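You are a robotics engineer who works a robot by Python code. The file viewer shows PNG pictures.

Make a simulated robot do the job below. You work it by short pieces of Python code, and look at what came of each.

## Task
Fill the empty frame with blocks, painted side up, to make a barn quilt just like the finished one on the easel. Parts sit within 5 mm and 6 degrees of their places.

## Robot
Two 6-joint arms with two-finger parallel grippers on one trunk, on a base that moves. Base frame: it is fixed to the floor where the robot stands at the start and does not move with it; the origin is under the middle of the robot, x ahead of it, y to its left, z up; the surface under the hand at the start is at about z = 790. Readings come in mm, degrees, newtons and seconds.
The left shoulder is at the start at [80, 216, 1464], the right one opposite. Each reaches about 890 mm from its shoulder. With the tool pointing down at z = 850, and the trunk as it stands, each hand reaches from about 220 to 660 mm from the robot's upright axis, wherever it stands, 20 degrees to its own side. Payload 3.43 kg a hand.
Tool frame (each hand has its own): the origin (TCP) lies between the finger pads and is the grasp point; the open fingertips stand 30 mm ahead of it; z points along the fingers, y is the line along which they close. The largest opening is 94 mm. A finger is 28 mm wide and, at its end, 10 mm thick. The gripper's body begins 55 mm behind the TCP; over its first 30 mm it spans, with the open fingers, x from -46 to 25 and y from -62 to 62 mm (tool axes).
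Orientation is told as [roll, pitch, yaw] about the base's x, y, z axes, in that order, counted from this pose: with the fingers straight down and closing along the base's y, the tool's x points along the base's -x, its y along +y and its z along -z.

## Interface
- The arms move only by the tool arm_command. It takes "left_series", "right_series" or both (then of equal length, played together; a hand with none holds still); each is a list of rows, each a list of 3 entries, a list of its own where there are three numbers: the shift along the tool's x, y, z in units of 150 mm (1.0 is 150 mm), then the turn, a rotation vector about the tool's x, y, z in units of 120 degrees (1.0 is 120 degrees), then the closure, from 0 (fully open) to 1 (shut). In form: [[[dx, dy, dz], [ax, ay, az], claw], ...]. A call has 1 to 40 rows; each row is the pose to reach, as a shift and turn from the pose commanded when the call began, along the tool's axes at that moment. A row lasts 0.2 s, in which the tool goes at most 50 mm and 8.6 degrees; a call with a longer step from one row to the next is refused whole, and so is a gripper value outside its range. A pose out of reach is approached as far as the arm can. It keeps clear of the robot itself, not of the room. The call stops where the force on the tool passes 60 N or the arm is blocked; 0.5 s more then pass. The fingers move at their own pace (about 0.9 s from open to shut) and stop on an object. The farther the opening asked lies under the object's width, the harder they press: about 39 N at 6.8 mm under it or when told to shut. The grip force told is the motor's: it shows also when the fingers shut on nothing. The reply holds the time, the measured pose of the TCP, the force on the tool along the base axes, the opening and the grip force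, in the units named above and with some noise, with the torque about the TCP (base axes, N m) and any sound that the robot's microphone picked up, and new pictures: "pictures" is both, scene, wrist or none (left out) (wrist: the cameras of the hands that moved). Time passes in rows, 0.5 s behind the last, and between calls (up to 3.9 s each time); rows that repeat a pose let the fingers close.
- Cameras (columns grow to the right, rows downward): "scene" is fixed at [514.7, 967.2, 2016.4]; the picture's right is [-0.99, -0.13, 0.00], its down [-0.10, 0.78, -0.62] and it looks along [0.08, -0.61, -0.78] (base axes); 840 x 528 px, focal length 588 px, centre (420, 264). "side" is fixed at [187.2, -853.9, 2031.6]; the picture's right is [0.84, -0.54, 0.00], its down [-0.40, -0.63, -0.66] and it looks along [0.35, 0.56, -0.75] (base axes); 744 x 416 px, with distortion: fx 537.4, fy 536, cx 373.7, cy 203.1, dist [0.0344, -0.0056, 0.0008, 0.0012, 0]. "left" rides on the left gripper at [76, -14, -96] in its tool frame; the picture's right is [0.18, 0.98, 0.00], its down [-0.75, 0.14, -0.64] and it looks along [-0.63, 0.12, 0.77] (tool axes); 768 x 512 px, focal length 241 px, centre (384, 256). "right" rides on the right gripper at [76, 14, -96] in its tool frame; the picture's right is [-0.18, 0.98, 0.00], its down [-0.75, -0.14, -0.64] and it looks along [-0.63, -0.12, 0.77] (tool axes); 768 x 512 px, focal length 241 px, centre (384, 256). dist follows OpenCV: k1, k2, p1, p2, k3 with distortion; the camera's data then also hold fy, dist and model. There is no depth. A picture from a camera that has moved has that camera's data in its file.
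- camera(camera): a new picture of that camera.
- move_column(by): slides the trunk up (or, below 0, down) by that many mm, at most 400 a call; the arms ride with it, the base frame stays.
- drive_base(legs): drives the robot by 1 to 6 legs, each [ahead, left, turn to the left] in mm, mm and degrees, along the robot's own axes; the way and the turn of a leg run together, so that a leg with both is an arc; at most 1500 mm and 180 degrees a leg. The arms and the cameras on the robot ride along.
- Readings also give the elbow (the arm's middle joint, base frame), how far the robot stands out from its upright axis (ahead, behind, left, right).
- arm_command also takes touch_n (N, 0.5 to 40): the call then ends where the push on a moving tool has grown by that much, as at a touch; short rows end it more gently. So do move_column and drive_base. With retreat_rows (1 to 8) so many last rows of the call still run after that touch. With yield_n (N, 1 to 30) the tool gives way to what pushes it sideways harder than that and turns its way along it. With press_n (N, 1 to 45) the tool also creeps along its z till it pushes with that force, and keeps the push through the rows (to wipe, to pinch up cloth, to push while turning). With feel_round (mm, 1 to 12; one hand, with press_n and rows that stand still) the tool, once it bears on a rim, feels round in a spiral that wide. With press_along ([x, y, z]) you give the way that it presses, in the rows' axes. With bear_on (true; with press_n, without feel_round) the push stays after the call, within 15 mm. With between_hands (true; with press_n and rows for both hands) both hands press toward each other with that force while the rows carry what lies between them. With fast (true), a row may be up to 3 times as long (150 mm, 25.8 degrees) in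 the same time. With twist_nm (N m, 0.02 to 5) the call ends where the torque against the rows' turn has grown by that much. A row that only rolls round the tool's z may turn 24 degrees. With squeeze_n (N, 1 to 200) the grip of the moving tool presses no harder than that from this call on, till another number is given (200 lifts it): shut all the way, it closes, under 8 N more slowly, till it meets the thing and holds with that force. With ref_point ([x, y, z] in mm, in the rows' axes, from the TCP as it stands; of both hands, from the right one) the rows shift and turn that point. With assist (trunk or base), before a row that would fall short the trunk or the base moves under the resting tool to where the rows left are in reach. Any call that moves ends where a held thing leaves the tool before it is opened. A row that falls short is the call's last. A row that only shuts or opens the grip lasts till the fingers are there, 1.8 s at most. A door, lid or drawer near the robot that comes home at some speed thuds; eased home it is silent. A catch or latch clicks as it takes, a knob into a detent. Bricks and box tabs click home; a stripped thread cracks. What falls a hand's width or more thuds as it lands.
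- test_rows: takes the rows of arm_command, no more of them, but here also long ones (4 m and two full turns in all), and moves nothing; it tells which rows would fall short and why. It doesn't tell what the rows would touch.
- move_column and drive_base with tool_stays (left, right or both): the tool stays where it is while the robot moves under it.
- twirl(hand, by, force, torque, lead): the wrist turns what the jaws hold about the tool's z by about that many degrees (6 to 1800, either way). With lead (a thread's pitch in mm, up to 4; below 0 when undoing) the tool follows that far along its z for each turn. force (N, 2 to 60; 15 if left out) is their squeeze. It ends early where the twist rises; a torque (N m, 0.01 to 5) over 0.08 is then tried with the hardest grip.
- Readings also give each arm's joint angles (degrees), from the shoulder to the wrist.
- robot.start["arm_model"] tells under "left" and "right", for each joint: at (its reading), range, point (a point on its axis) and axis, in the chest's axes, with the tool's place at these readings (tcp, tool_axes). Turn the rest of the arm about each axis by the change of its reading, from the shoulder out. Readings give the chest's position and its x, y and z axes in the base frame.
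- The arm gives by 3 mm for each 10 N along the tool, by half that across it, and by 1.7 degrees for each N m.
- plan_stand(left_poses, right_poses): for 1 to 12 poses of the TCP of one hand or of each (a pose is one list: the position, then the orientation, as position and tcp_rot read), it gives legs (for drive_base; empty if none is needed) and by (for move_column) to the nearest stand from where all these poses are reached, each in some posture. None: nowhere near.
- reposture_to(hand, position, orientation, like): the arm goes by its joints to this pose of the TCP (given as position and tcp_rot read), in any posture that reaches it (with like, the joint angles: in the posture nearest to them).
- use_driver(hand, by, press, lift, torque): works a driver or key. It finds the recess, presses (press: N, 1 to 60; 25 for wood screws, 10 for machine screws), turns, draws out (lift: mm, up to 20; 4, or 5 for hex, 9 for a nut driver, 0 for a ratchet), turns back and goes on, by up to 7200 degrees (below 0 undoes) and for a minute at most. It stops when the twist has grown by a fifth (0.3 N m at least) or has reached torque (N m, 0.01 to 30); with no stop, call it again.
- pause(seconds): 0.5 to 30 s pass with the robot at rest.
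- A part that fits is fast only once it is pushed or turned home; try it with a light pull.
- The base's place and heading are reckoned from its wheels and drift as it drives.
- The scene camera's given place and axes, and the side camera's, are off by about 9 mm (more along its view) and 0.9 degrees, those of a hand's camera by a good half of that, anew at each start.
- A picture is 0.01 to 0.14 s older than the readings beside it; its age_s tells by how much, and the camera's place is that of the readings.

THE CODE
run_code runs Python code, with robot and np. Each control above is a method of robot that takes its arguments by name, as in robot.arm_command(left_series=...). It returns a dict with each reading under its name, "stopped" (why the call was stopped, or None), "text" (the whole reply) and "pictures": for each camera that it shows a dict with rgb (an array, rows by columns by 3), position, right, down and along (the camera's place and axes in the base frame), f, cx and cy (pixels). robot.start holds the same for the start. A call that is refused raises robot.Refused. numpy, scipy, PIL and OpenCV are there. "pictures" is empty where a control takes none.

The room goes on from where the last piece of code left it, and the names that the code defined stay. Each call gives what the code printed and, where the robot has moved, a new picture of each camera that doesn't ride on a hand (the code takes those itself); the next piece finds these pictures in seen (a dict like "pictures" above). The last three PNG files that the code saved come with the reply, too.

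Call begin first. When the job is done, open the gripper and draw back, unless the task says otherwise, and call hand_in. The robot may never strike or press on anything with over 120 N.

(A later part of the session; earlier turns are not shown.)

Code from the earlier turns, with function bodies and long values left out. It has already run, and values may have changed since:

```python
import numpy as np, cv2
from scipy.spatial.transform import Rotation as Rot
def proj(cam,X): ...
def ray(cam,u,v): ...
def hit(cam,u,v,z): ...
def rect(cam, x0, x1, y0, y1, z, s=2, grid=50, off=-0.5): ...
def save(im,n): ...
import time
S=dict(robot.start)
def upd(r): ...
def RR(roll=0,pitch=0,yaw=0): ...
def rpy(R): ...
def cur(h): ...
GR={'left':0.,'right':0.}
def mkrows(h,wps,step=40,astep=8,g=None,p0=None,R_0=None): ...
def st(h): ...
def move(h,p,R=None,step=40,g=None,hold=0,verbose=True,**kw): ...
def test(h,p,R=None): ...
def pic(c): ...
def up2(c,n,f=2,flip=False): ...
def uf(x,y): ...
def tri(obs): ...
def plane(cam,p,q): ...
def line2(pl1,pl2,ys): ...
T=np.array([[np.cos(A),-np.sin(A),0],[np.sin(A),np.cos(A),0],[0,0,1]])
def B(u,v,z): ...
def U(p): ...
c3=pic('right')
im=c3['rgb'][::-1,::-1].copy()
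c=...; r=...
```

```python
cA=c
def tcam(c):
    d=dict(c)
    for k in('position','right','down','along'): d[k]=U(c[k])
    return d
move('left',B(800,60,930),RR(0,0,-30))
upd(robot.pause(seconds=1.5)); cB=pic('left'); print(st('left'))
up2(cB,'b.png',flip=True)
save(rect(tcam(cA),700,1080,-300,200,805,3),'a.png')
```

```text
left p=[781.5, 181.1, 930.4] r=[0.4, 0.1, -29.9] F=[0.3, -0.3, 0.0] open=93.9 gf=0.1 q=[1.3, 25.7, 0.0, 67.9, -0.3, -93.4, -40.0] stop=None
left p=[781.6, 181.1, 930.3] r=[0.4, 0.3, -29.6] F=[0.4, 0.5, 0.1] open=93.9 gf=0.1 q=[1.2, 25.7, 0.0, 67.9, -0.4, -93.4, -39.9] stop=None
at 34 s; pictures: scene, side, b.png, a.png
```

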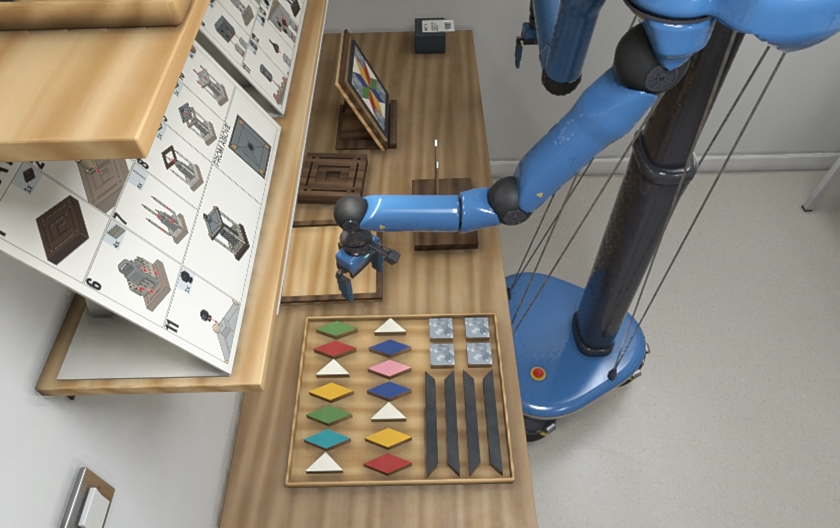

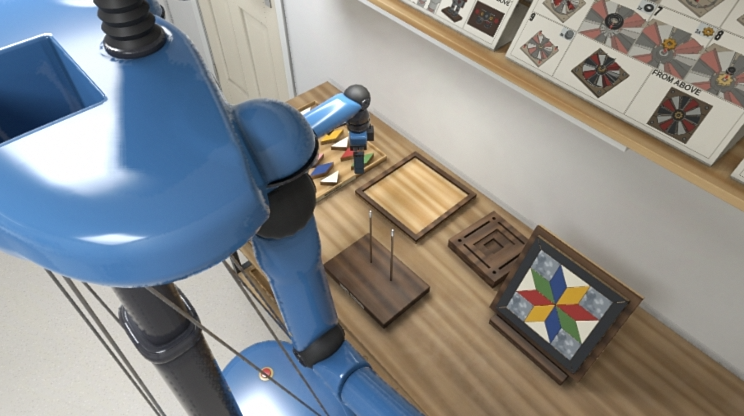

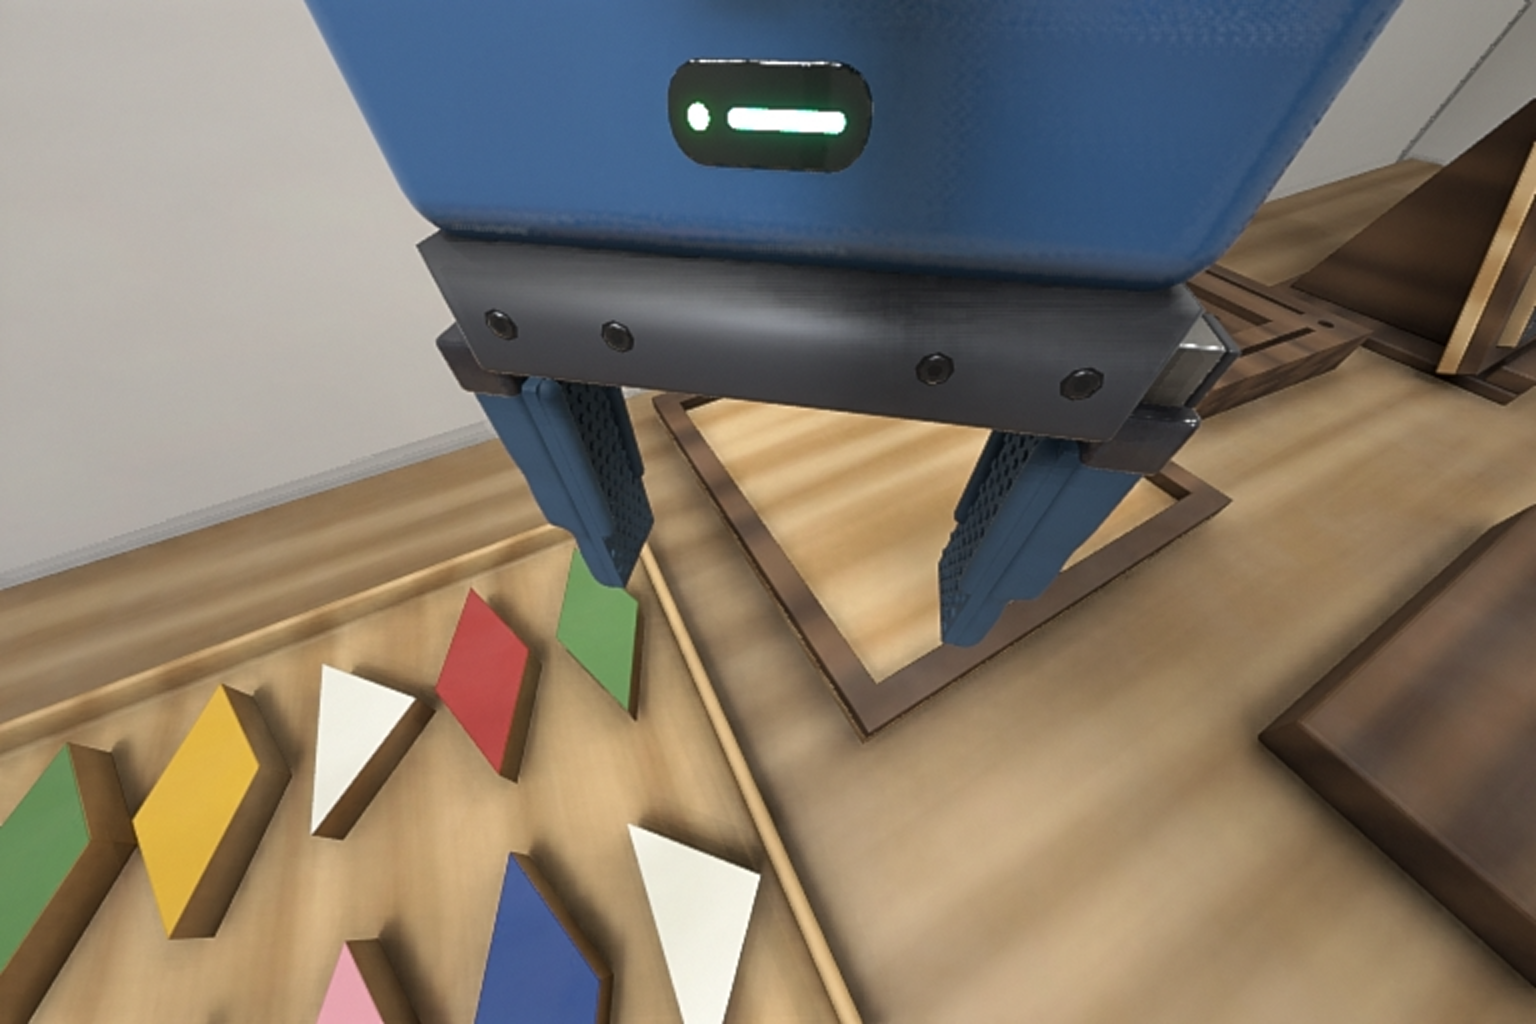

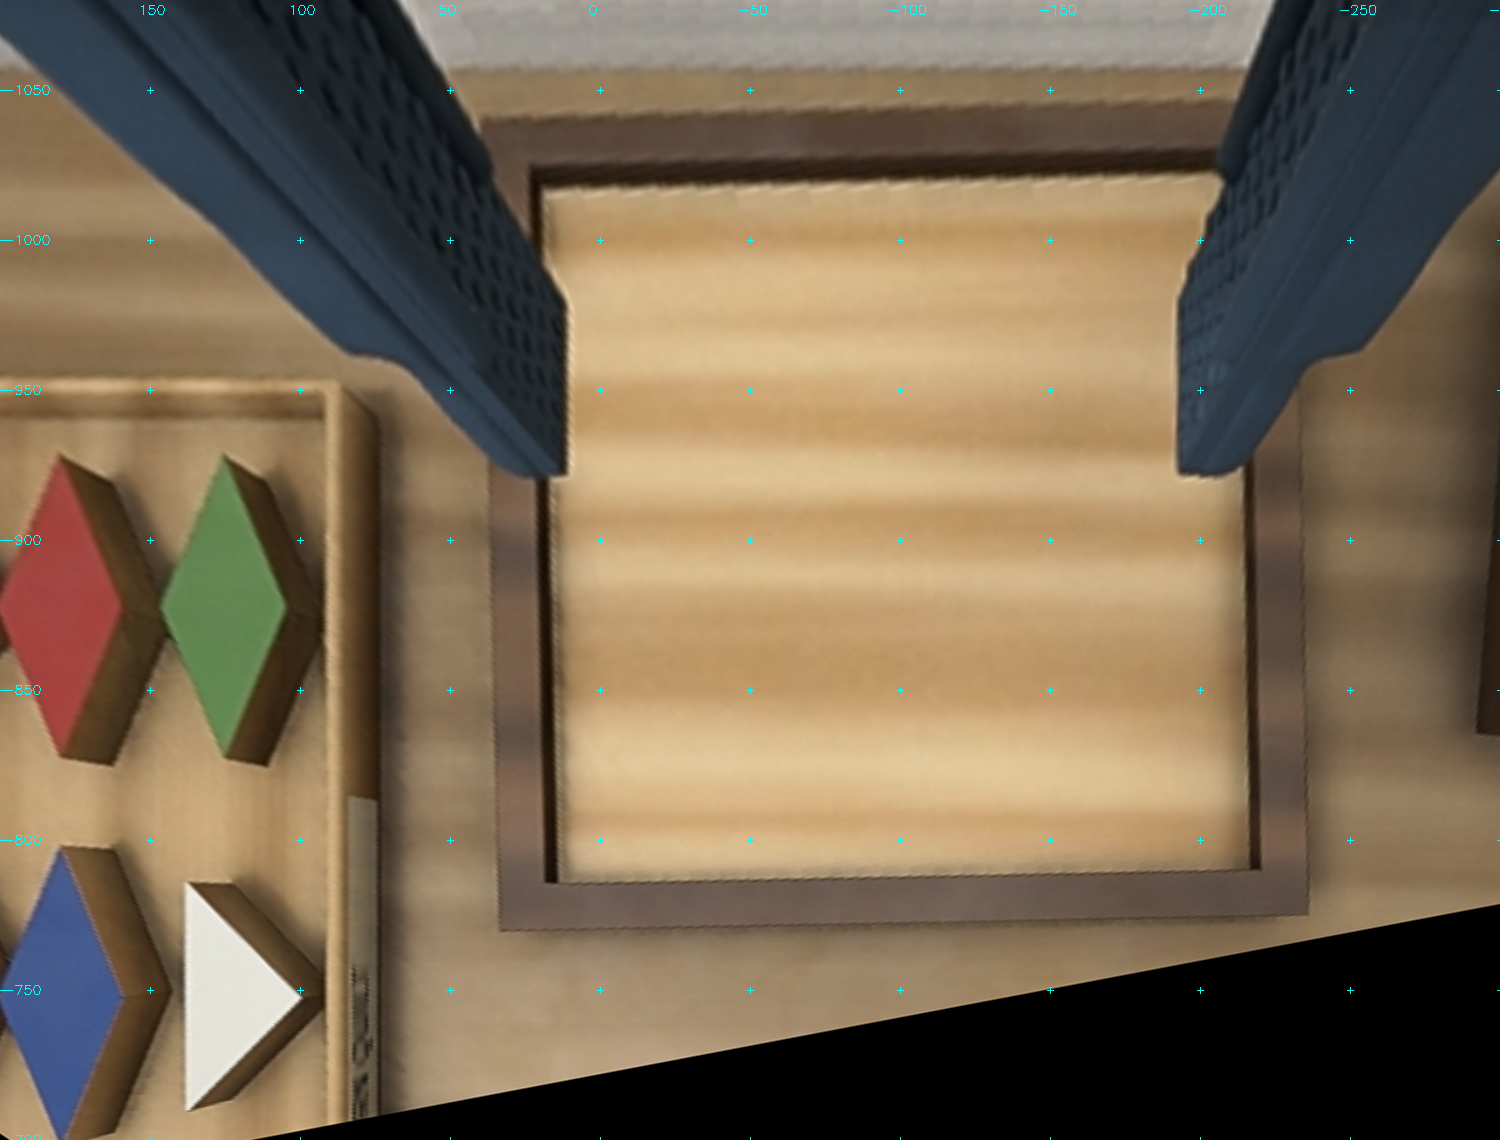

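```python
tA,tB=tcam(cA),tcam(cB)
pairs={'fr outer NL':((458,858),(868,735)),'fr outer NR':((1067,993),(1233,499)),'fr inner NL':((506,826),(877,685)),'fr inner NR':((1020,935),(1192,492)),
'fr outer FL':((649,459),(652,397)),
'tri far':((291,774),(628,824)),'tri apex':((297,885),(760,876)),'blue far':((243,733),(511,852)),'red far':((401,542),(471,588)),'red near':((287,679),(502,774)),'red near bot':((307,689),(516,782)),
'yel near':((133,644),(169,938)),'yel near bot':((158,657),(214,937)),'yel far':((268,519),(222,684)),'tri2 near':((208,639),(312,834)),'tri2 near bot':((231,651),(342,839)),'tri2 far':((307,541),(323,665)),'green near':((370,696),(629,710))}
for k,(a,b) in pairs.items():
    X,e=tri([(tA,*uf(*a)),(tB,*uf(*b))]); print(k,np.round(X,1),e)
```

```text
fr outer NL [767.   31.6 806.7] [array([ 1.2, -4.1]), array([2.6, 3. ])]
fr outer NR [ 772.6 -233.8  811.7] [array([-1.5, -5.2]), array([2.8, 1.3])]
fr inner NL [782.5  15.7 807.9] [array([ 0.9, -3.9]), array([2.5, 2.7])]
fr inner NR [ 787.3 -217.8  812. ] [array([-1.1, -4.5]), array([2.5, 1.3])]
fr outer FL [1036.5   34.8  807.3] [array([-0.2, -0.9]), array([0.6, 0.8])]
tri far [783.  132.4 809.6] [array([ 1. , -3.2]), array([2.1, 3.1])]
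tri apex [745.2  94.8 809.4] [array([ 1.8, -4. ]), array([2.4, 3.7])]
blue far [795.3 174.4 808. ] [array([ 0.7, -2.8]), array([2. , 3.1])]
red far [922.9 173.9 809.4] [array([-0.3, -1.4]), array([1.4, 1.4])]
red near [824.2 173.1 809.3] [array([ 0.3, -2.8]), array([2.2, 2.9])]
red near bot [824.4 173.6 793.5] [array([ 0.3, -2.5]), array([1.9, 2.6])]
yel near [826.6 286.5 804.5] [array([-0.1, -2.3]), array([2.8, 2.7])]
yel near bot [825.1 283.8 789.9] [array([ 0.1, -2.3]), array([2.4, 2.7])]
yel far [924.  282.9 808.1] [array([-0.6, -1.5]), array([2.2, 1.5])]
tri2 near [837.4 242.4 806.8] [array([-0.1, -2.1]), array([2.2, 2.4])]
tri2 near bot [837.  241.6 791. ] [array([ 0., -2.]), array([2. , 2.2])]
tri2 far [913.3 242.6 806.4] [array([-0.4, -1.3]), array([1.5, 1.3])]
green near [824.  119.3 810.6] [array([ 0.4, -3.1]), array([2.2, 2.9])]
at 34 s; pictures: none, as the robot has not moved
```

```python
def RB(x,y,z):
    X,Y,H=S['robot x, y, heading']; h=np.radians(H)
    return np.array([X+x*np.cos(h)-y*np.sin(h),Y+x*np.sin(h)+y*np.cos(h),z])
hd=S['robot x, y, heading'][2]
move('left',RB(480,380,990),RR(0,0,hd))
move('left',RB(280,500,970),RR(0,0,hd+50))
r=upd(robot.drive_base(legs=[[-130,0,0]])); print(S['robot x, y, heading'],S['stopped'])
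hd=S['robot x, y, heading'][2]
move('right',RB(300,-450,960),RR(0,0,hd-45))
move('right',RB(370,-216,950),RR(0,0,hd))
r=upd(robot.drive_base(legs=[[0,197,0]])); print(S['robot x, y, heading'],S['stopped'],S['stands out'])
print(U(cur('right')[0]),U(RB(0,0,0)))
```

```text
left p=[646.0, 320.0, 991.7] r=[-0.4, 0.2, 8.9] F=[0.1, -0.1, 0.6] open=93.9 gf=0.0 q=[23.3, 14.0, 0.0, 96.4, 0.3, -110.7, -23.2] stop=None
left p=[437.5, 404.0, 964.6] r=[-0.3, -0.2, 59.0] F=[-0.3, 0.2, 0.3] open=93.9 gf=0.0 q=[54.6, 0.1, 0.0, 109.0, 0.5, -108.8, -4.3] stop=None
[103.1, -157.3, 9.0] None
right p=[474.2, -555.0, 957.6] r=[-0.3, 0.1, -35.8] F=[-0.6, 0.3, 0.5] open=93.9 gf=0.2 q=[46.8, -4.0, 0.0, 112.0, -0.3, -108.2, -2.1] stop=None
right p=[503.8, -310.8, 950.3] r=[0.2, -0.1, 8.7] F=[-0.9, -0.3, -0.4] open=93.9 gf=0.0 q=[0.5, -10.0, 0.0, 116.6, 0.2, -106.5, 0.0] stop=None
[72.5, 35.7, 8.8] None [416.0, 408.0, 554.0, 360.0]
[ 449.69638207 -190.22324767  950.6       ] [77.0870144  24.25556042  0.        ]
at 46 s; pictures: scene, side
```

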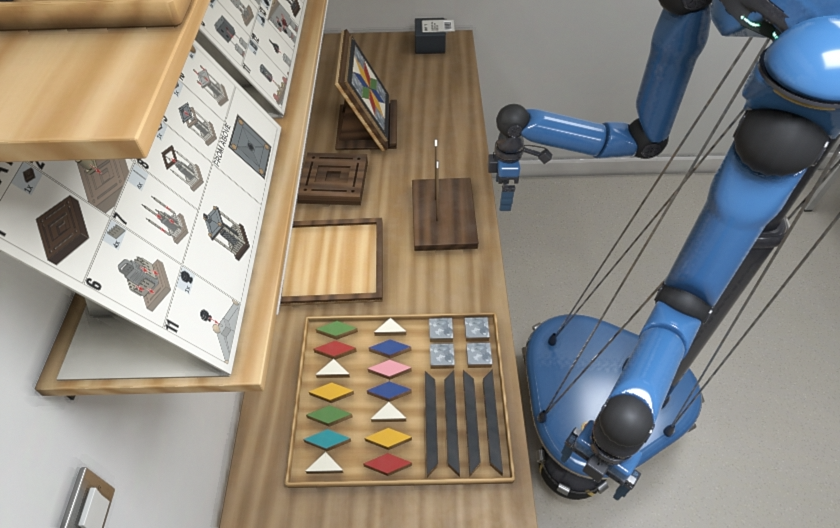

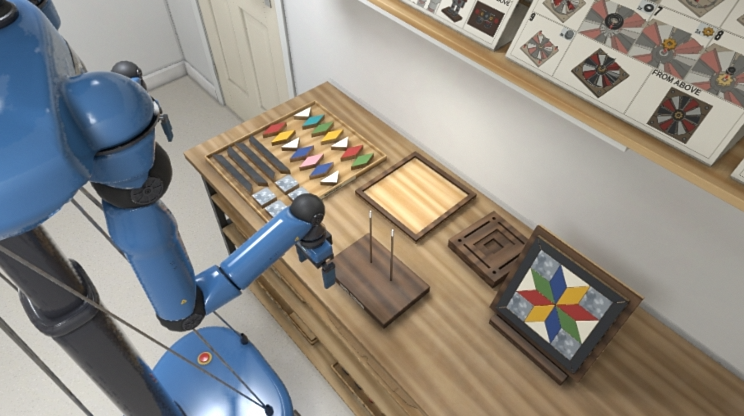

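```python
r=upd(robot.drive_base(legs=[[0,0,70]])); print(S['robot x, y, heading'],S['stopped'],S['stands out'])
print(U(cur('right')[0]),U(RB(0,0,0)))
print(test('right',B(400,420,950),RR(0,0,170)))
print(st('right'))
c=pic('right'); up2(c,'a.png',flip=True)
```

```text
[76.5, 30.3, 78.2] None [416.0, 387.0, 553.0, 345.0]
[411.78293057 293.77731038 950.5       ] [80.21899415 18.30991472  0.        ]
every row is in reach
right p=[362.3, 353.0, 950.5] r=[0.1, -0.2, 77.9] F=[-0.1, 0.1, -0.5] open=93.9 gf=0.1 q=[0.4, -9.8, 0.0, 116.5, 0.1, -106.5, 0.0] stop=None
at 49 s; pictures: scene, side, a.png
```

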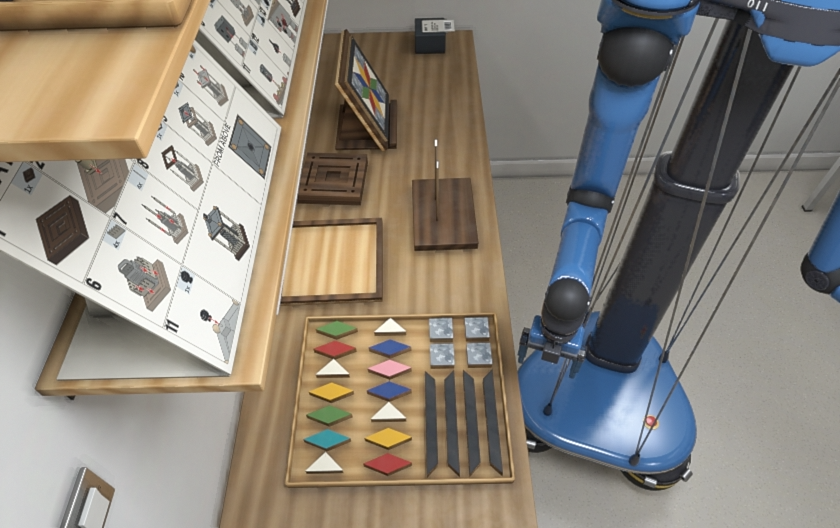

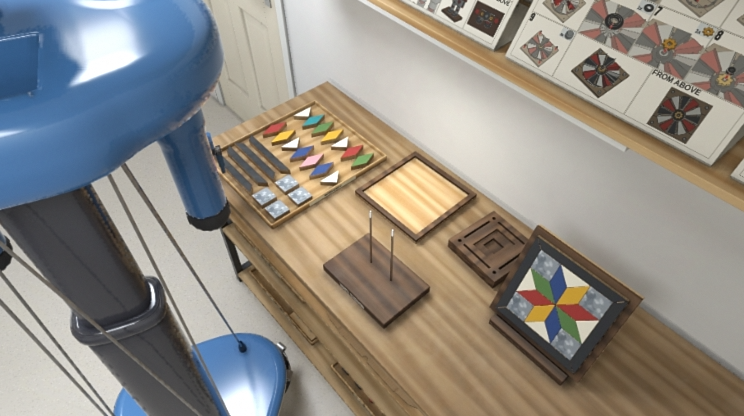

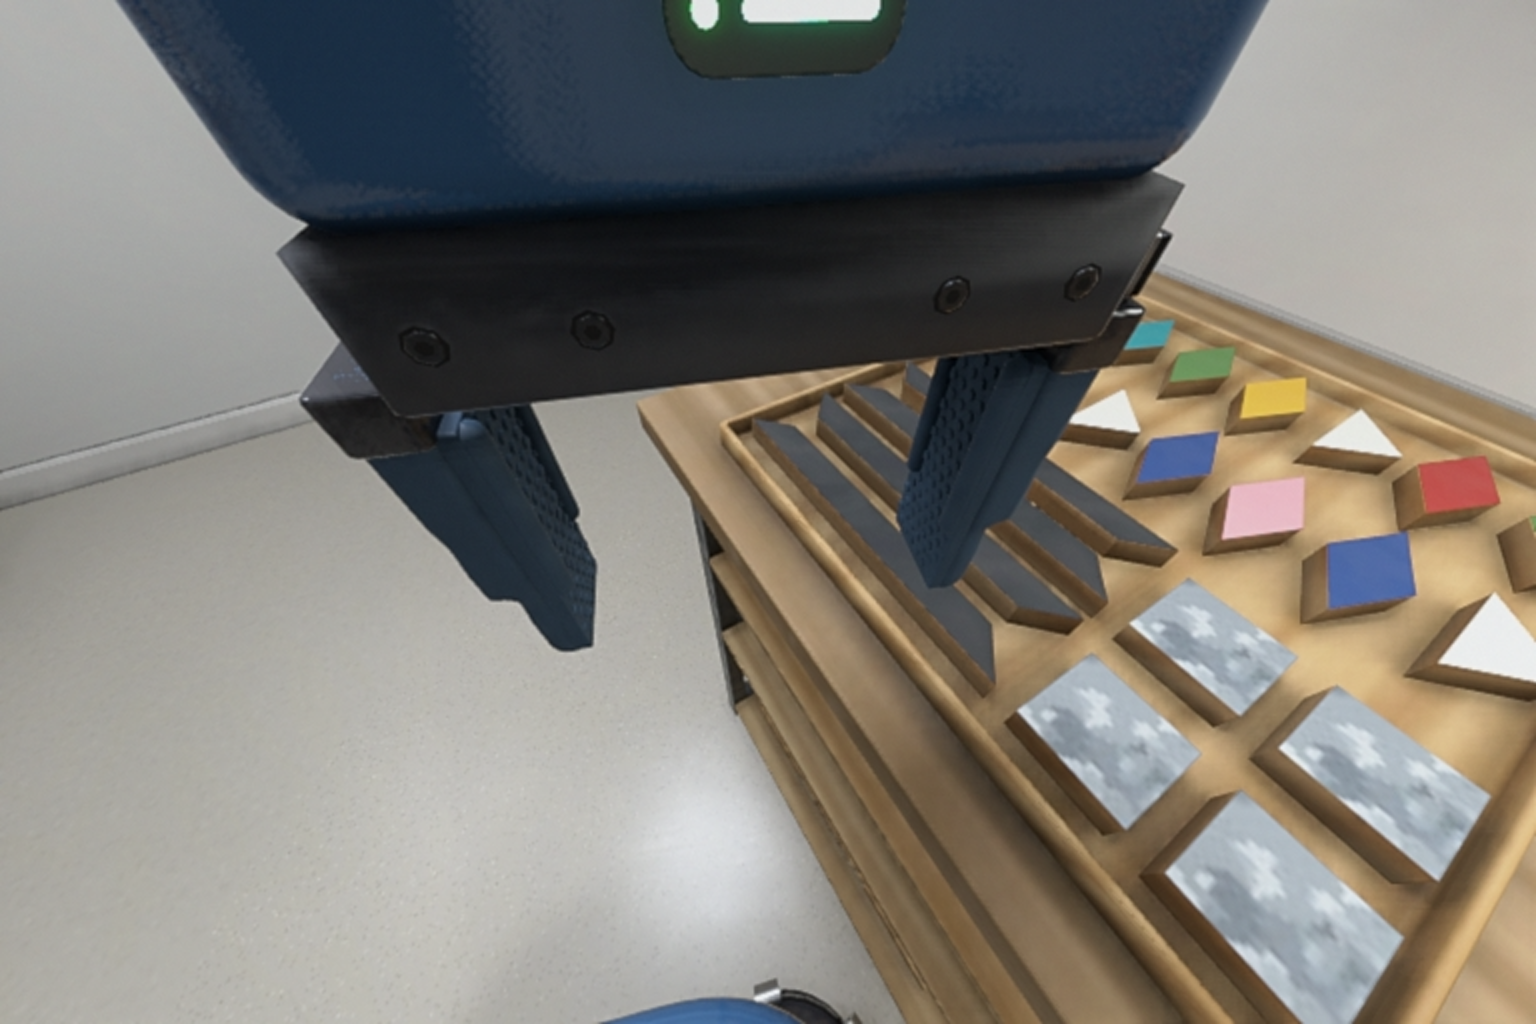

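```python
move('right',B(400,320,950),RR(0,0,-65))
c=pic('right'); up2(c,'a.png',flip=True); print(U(c['position']))
```

```text
right p=[346.3, 376.0, 950.8] r=[-0.1, 0.0, -65.2] F=[-0.4, 0.1, -0.6] open=93.9 gf=0.0 q=[-3.6, -6.5, 0.0, 113.3, 0.0, -106.8, 146.9] stop=None
[ 392.53952737  398.8273053  1046.6       ]
at 53 s; pictures: scene, side, a.png
```

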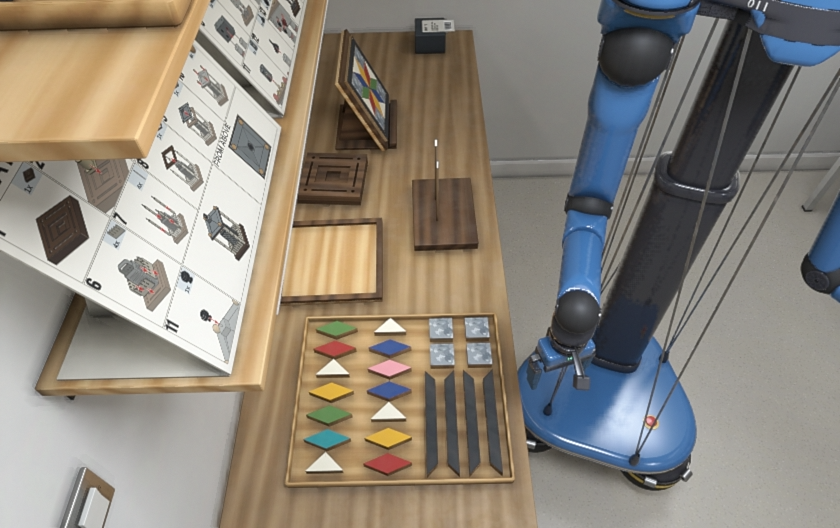

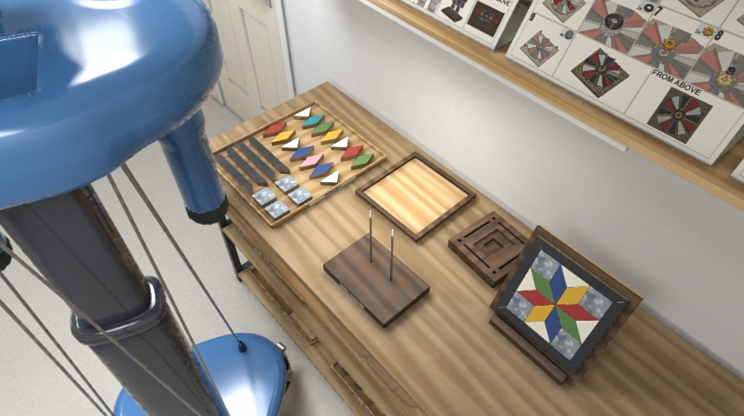

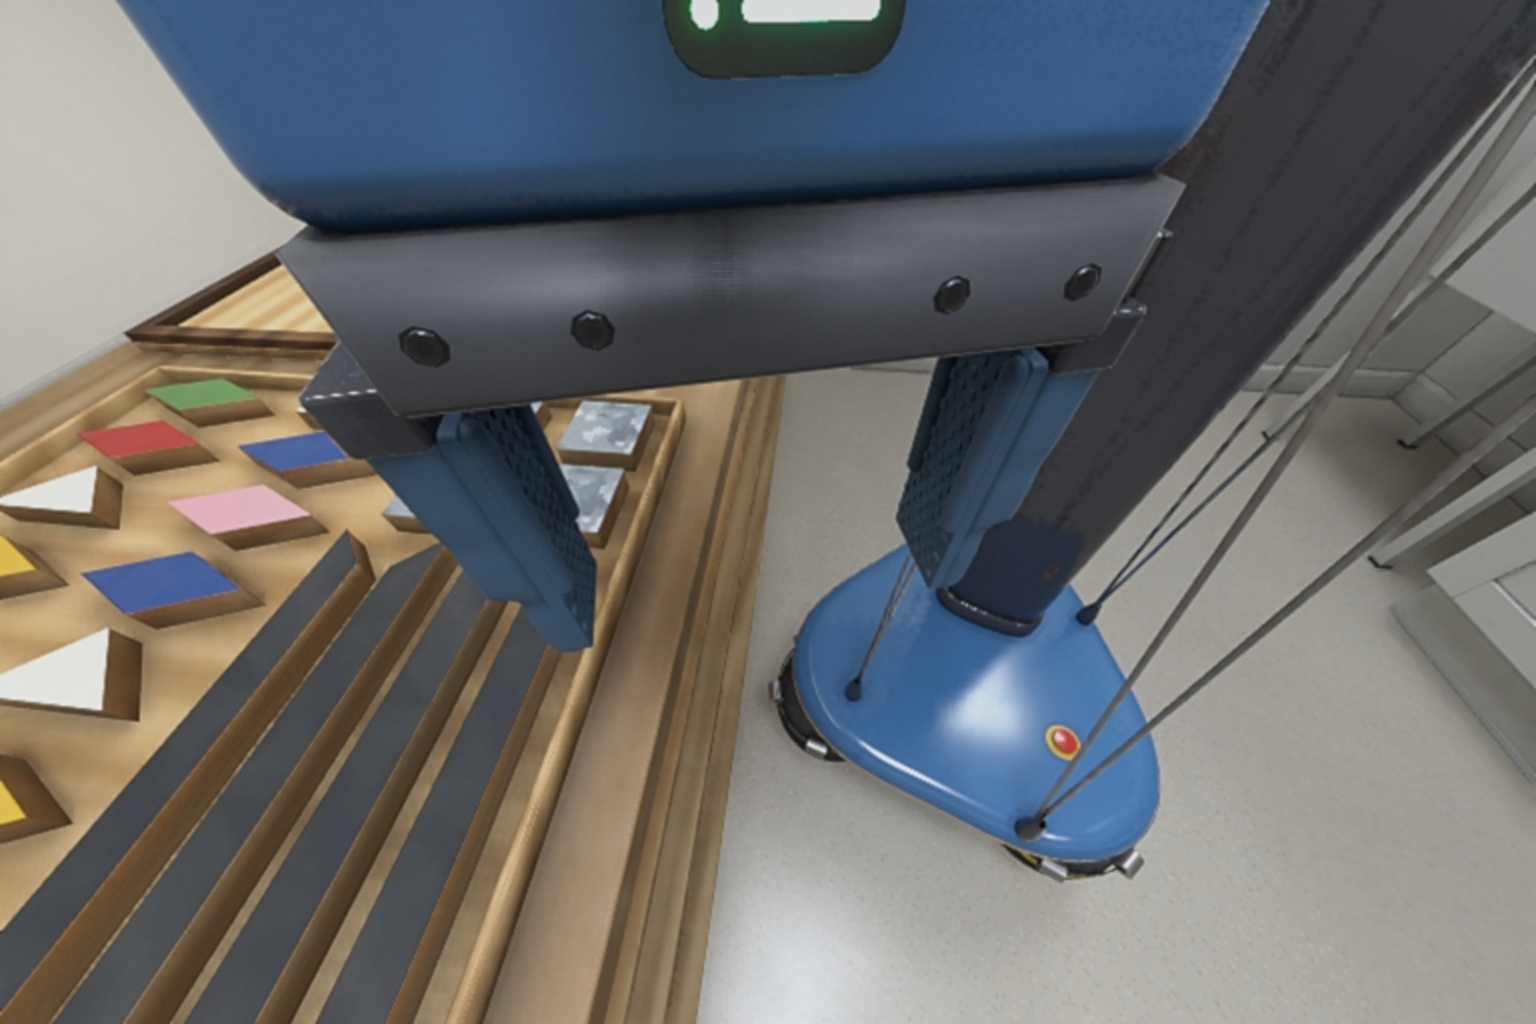

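```python
for z in (50,100,150):
    print(z,'shelf',[np.round(U(hit(c,*uf(*p),z))) for p in [(785,385),(742,690),(697,1020)]],'wheel',np.round(U(hit(c,*uf(769,690),z))))
print('table',[np.round(U(hit(c,*uf(*p),790))) for p in [(742,385),(590,1020)]])
```

```text
50 shelf [array([  468., -1011.,    50.]), array([479.,  49.,  50.]), array([481., 522.,  50.])] wheel [423.  43.  50.]
100 shelf [array([ 464., -940.,  100.]), array([474.,  66., 100.]), array([477., 516., 100.])] wheel [422.  61. 100.]
150 shelf [array([ 460., -869.,  150.]), array([470.,  84., 150.]), array([472., 510., 150.])] wheel [420.  79. 150.]
table [array([450.,  40., 790.]), array([455., 434., 790.])]
at 53 s; pictures: none, as the robot has not moved
```

```python
r=upd(robot.drive_base(legs=[[24.5,-31.4,0]],touch_n=10)); print(S['robot x, y, heading'],S['stopped'])
upd(robot.pause(seconds=2))
c=pic('right'); up2(c,'a.png',flip=True); print(U(c['position']))
cp=np.array(S['chest position']);ca=np.array(S['chest axes'])
print('shoulder',U(cp+ca.T@np.array([79.7,-215.8,0])),ca)
print(st('left'),S['left_elbow'])
```

```text
[109.9, 52.7, 78.1] None
[ 431.15518305  409.78043893 1046.2       ]
shoulder [ 347.3356446    33.96047422 1463.51361   ] [[ 2.04e-01  9.79e-01 -1.00e-04]
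 [-9.79e-01  2.04e-01 -1.00e-04]
 [-1.00e-04  1.00e-04  1.00e+00]]
left p=[-322.1, 433.3, 965.5] r=[-0.1, -0.3, 128.3] F=[0.4, 0.9, 0.4] open=93.9 gf=0.2 q=[54.4, 0.1, 0.0, 108.9, 0.1, -108.9, -4.3] stop=None [-108.7, 203.9, 1099.4]
at 57 s; pictures: scene, side, a.png
```

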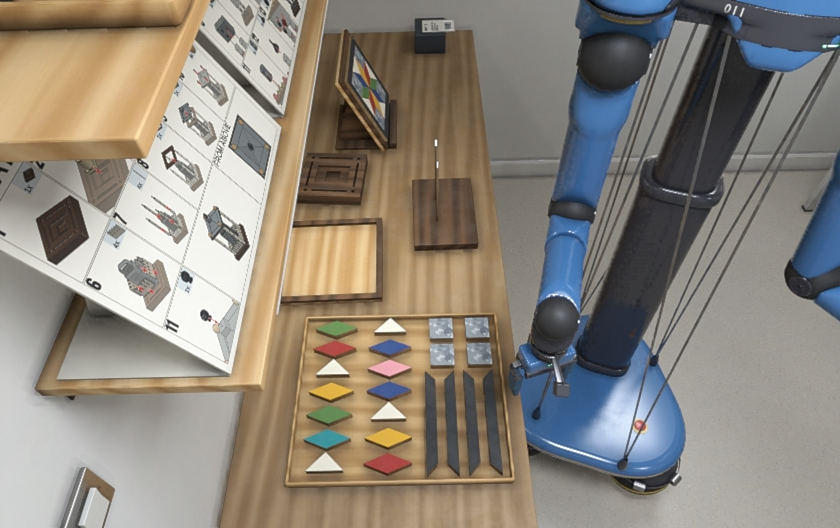

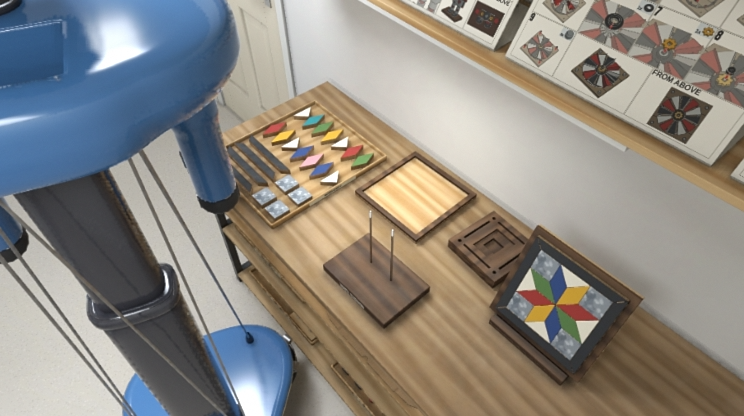

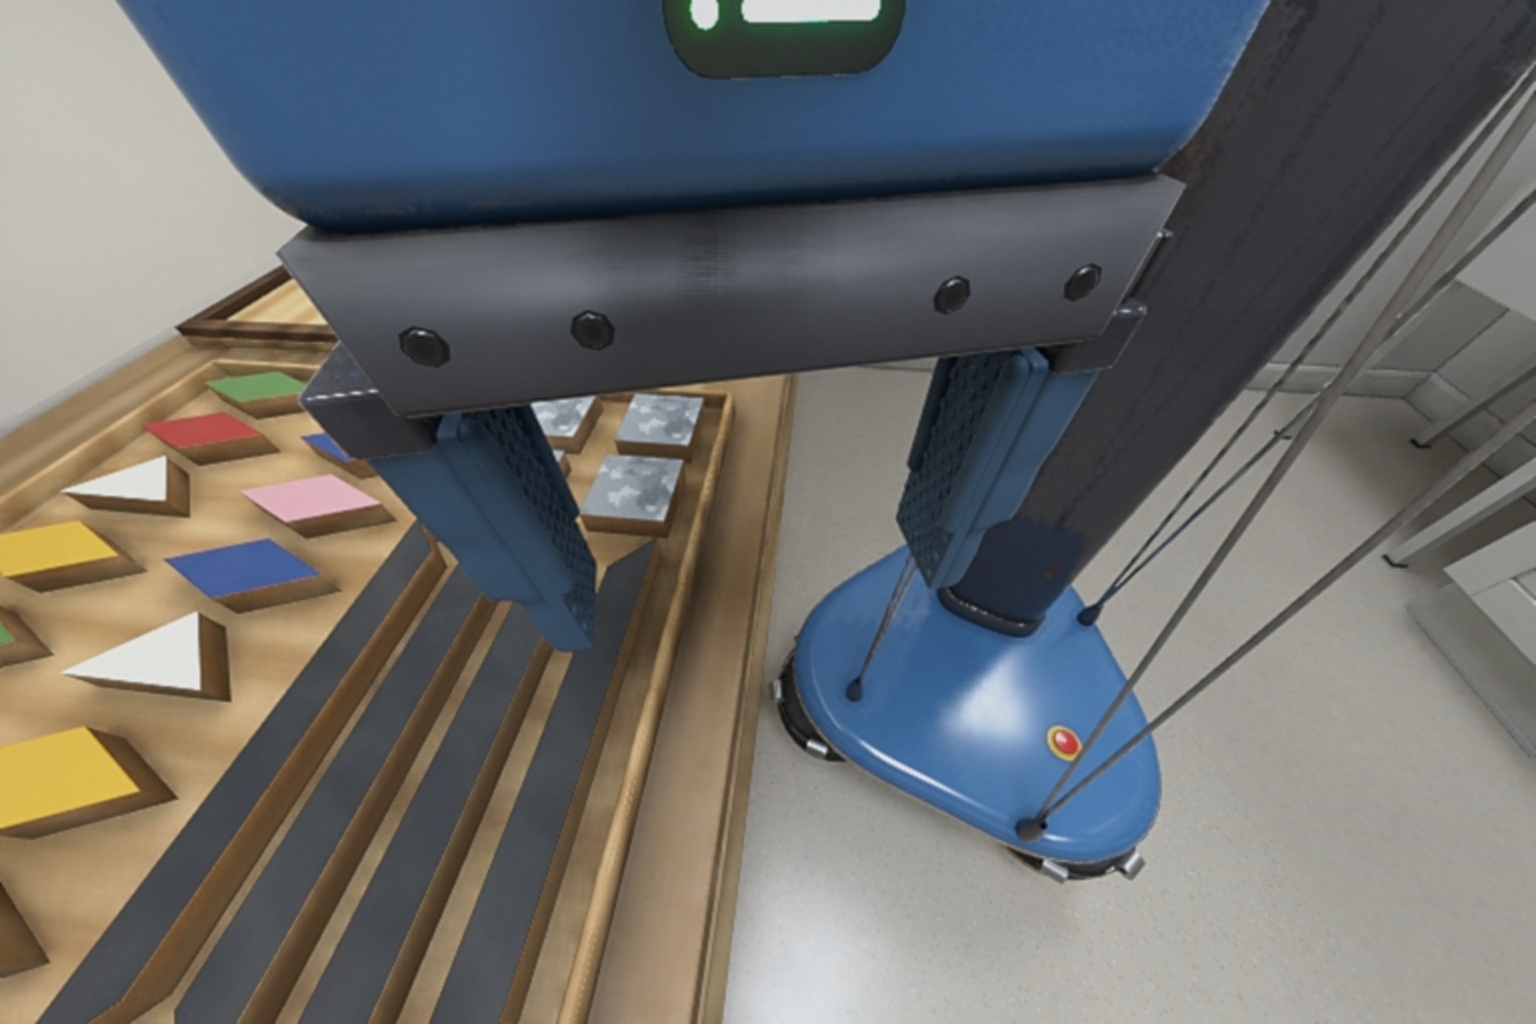

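```python
H='right'
AD=8.75
def RT(yaw,roll=0,pitch=0):  # tool orientation in table frame; roll/pitch about the yawed axes
    return RR(roll,pitch,yaw)
LASTC={}
def shoulder():
    cp=np.array(S['chest position']);ca=np.array(S['chest axes'])
    return U(cp+ca.T@np.array([79.7,-215.8,0]))
# precise tool pose from the camera data
_c=pic('right'); _p,_R=cur('right')
def camR(c): return np.stack([c['right'],c['down'],c['along']],1)
print(_R.T@camR(_c), _R.T@(_c['position']-_p))
def curT():
    p,R=cur(H); return U(p),T.T@R
def yawT(R=None):
    if R is None: R=curT()[1]
    return rpy(R)[2]
L1,L2=364.3,319.8
def zc_range(p,R,rmax=678):
    sh=shoulder(); w=p-205*R[:,2]
    r=np.hypot(*(w-sh)[:2])
    if r>=rmax: return (w[2]+20,w[2]+40)
    hi=np.sqrt(rmax**2-r*r)
    th=np.radians(104.5)
    s1=(r-L2*np.sin(th))/L1
    lo=L1*np.sqrt(max(0,1-s1*s1))+L2*np.cos(th) if s1<1 else -20
    if s1<0: lo=L1+L2*np.cos(th)
    lo=max(lo,20)
    return (w[2]+lo,min(w[2]+hi,1500))
def direc(p):
    d=np.asarray(p)[:2]-shoulder()[:2]; return np.degrees(np.arctan2(d[1],d[0]))
def wrap(a): return (a+180)%360-180
def pst(tag=''):
    p,R=curT(); print(tag,'p',np.round(p,1),'rpy',np.round(rpy(R),1),'F',np.round(U(S['right_force']),1),'open',S['right_opening'],'gf',S['right_gripper_force'],'zc',S['chest position'][2],'q',S['right_joint angles'],'stop',S['stopped'])
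def send(poses,p0,R_0,**kw):
    rows=[[list(map(float,R_0.T@(q-p0)/150)),list(map(float,np.degrees(Rot.from_matrix(R_0.T@Q).as_rotvec())/120)),float(GR[H])] for q,Q in poses]
    r=upd(robot.arm_command(right_series=rows,**kw))
    if r['stopped'] and 'touch_n' not in kw: print('STOPPED',r['text'])
    return r
def settle(t=1.0): return upd(robot.pause(seconds=t))
def interp(p0,R_0,p1,yaw1,roll=0,pitch=0,step=35,astep=7.5):
    e0=rpy(R_0); d0=direc(p0); d1=direc(p1)
    y0=d0+wrap(e0[2]-d0); y1=d1+wrap(yaw1-d1)
    assert abs(y1-d1)<169,('wrist roll limit',y1,d1)
    n=int(max(1,np.ceil(np.linalg.norm(p1-p0)/step),np.ceil(np.linalg.norm([y1-y0,roll-e0[0],pitch-e0[1]])/astep)))
    n+=2 if n>2 else 0
    out=[]
    # gentle start and stop
    w=np.ones(n)
    if n>4: w[0]=w[-1]=0.3;w[1]=w[-2]=0.7
    ts=np.cumsum(w)/w.sum()
    for t in ts:
        out.append((p0+(p1-p0)*t,RR(e0[0]+(roll-e0[0])*t,e0[1]+(pitch-e0[1])*t,y0+(y1-y0)*t)))
    return out
def column_to(zc):
    by=zc-S['chest position'][2]
    if abs(by)<3: return
    r=upd(robot.move_column(by=float(np.clip(by,-400,400)),tool_stays='right'))
    if r['stopped']: print('column',r['stopped'])
    settle(0.5)
def travel(p1,yaw,roll=0,pitch=0,zlow=None,step=35):
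    """free-air move with trunk changes; zlow: a TCP height that must be reachable at the end too"""
    p1=np.array(p1,float)
    assert direc(p1)>-28 and p1[2]<1030
    for it in range(8):
        p0,R_0=curT(); path=interp(p0,R_0,p1,yaw,roll,pitch,step)
        rg=[zc_range(q,Q) for q,Q in path]
        if zlow is not None:
            a=zc_range(np.array([p1[0],p1[1],zlow]),path[-1][1]); rg.append((max(a[0],rg[-1][0]),min(a[1],rg[-1][1])))
        zc=S['chest position'][2]
        k=0
        while k<len(rg) and rg[k][0]-6<=zc<=rg[k][1]+6: k+=1
        if k>0:
            kk=min(k,len(path),40)
            if kk<len(path): 
                q,Q=path[kk-1]; e=rpy(Q); pp=interp(p0,R_0,q,e[2],e[0],e[1],step)[:40]
            else: pp=path
            r=send(pp,p0,R_0)
            if r['stopped']: raise RuntimeError('stopped')
            if k==len(rg) and kk==len(path): return
            settle(0.5)
            if k>kk and kk<len(path): continue
        p0,R_0=curT(); lo,hi=zc_range(p0,R_0); j=k
        while j<len(rg) and max(lo,rg[j][0])<=min(hi,rg[j][1])-4:
            lo,hi=max(lo,rg[j][0]),min(hi,rg[j][1]); j+=1
        if j==len(rg): tgt=(lo+hi)/2
        else: tgt=lo+2 if rg[j][1]<lo+10 else hi-2
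        column_to(tgt)
    raise RuntimeError('travel failed')
def fine(p1,yaw,roll=0,pitch=0,n=3,tol=0.25,atol=0.15,step=20):
    p1=np.array(p1,float)
    for i in range(n):
        p0,R_0=curT(); R1=RR(roll,pitch,yaw)
        e=np.linalg.norm(p1-p0); ea=np.degrees(Rot.from_matrix(R_0.T@R1).magnitude())
        if e<tol and ea<atol: break
        r=send(interp(p0,R_0,p1,yaw,roll,pitch,step),p0,R_0)
        if r['stopped']: raise RuntimeError('stopped')
        settle(1.0)
def go(p1,yaw,roll=0,pitch=0,zlow=None,n=2):
    travel(p1,yaw,roll,pitch,zlow); settle(1.0); fine(p1,yaw,roll,pitch,n)
def shot():
    c=tcam(pic(H)); c['tp'],c['tR']=curT(); c['open']=S['right_opening']; return c
t0=time.time()
go([620,300,950],0); pst(); V=[shot()]
go([780,300,930],0); pst(); V.append(shot())
print(time.time()-t0,S['clock'])
up2(V[0],'a.png',flip=True);up2(V[1],'b.png',flip=True)
```

```text
[[-1.83510725e-01 -7.52674997e-01 -6.32291595e-01]
 [ 9.82980374e-01 -1.40880417e-01 -1.17539967e-01]
 [-5.35909024e-04 -6.43169742e-01  7.65703922e-01]] [ 77.15296649  15.3549723  -96.19243519]
 p [618.9 300.3 949.9] rpy [ 0.2 -0.3 -0.2] F [ 0.7 -0.1 -0.3] open 93.9 gf 0.1 zc 1463.5 q [25.2, 4.1, 0.0, 101.5, -0.1, -105.3, 44.3] stop None
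 p [781.1 299.1 929.6] rpy [ 0.2  0.  -0. ] F [ 0.3  0.2 -0.4] open 93.9 gf 0.1 zc 1463.5 q [38.2, 25.5, 0.0, 68.1, 0.1, -93.4, 31.4] stop None
9.395549297332764 69.7
at 70 s; pictures: scene, side, a.png, b.png
```

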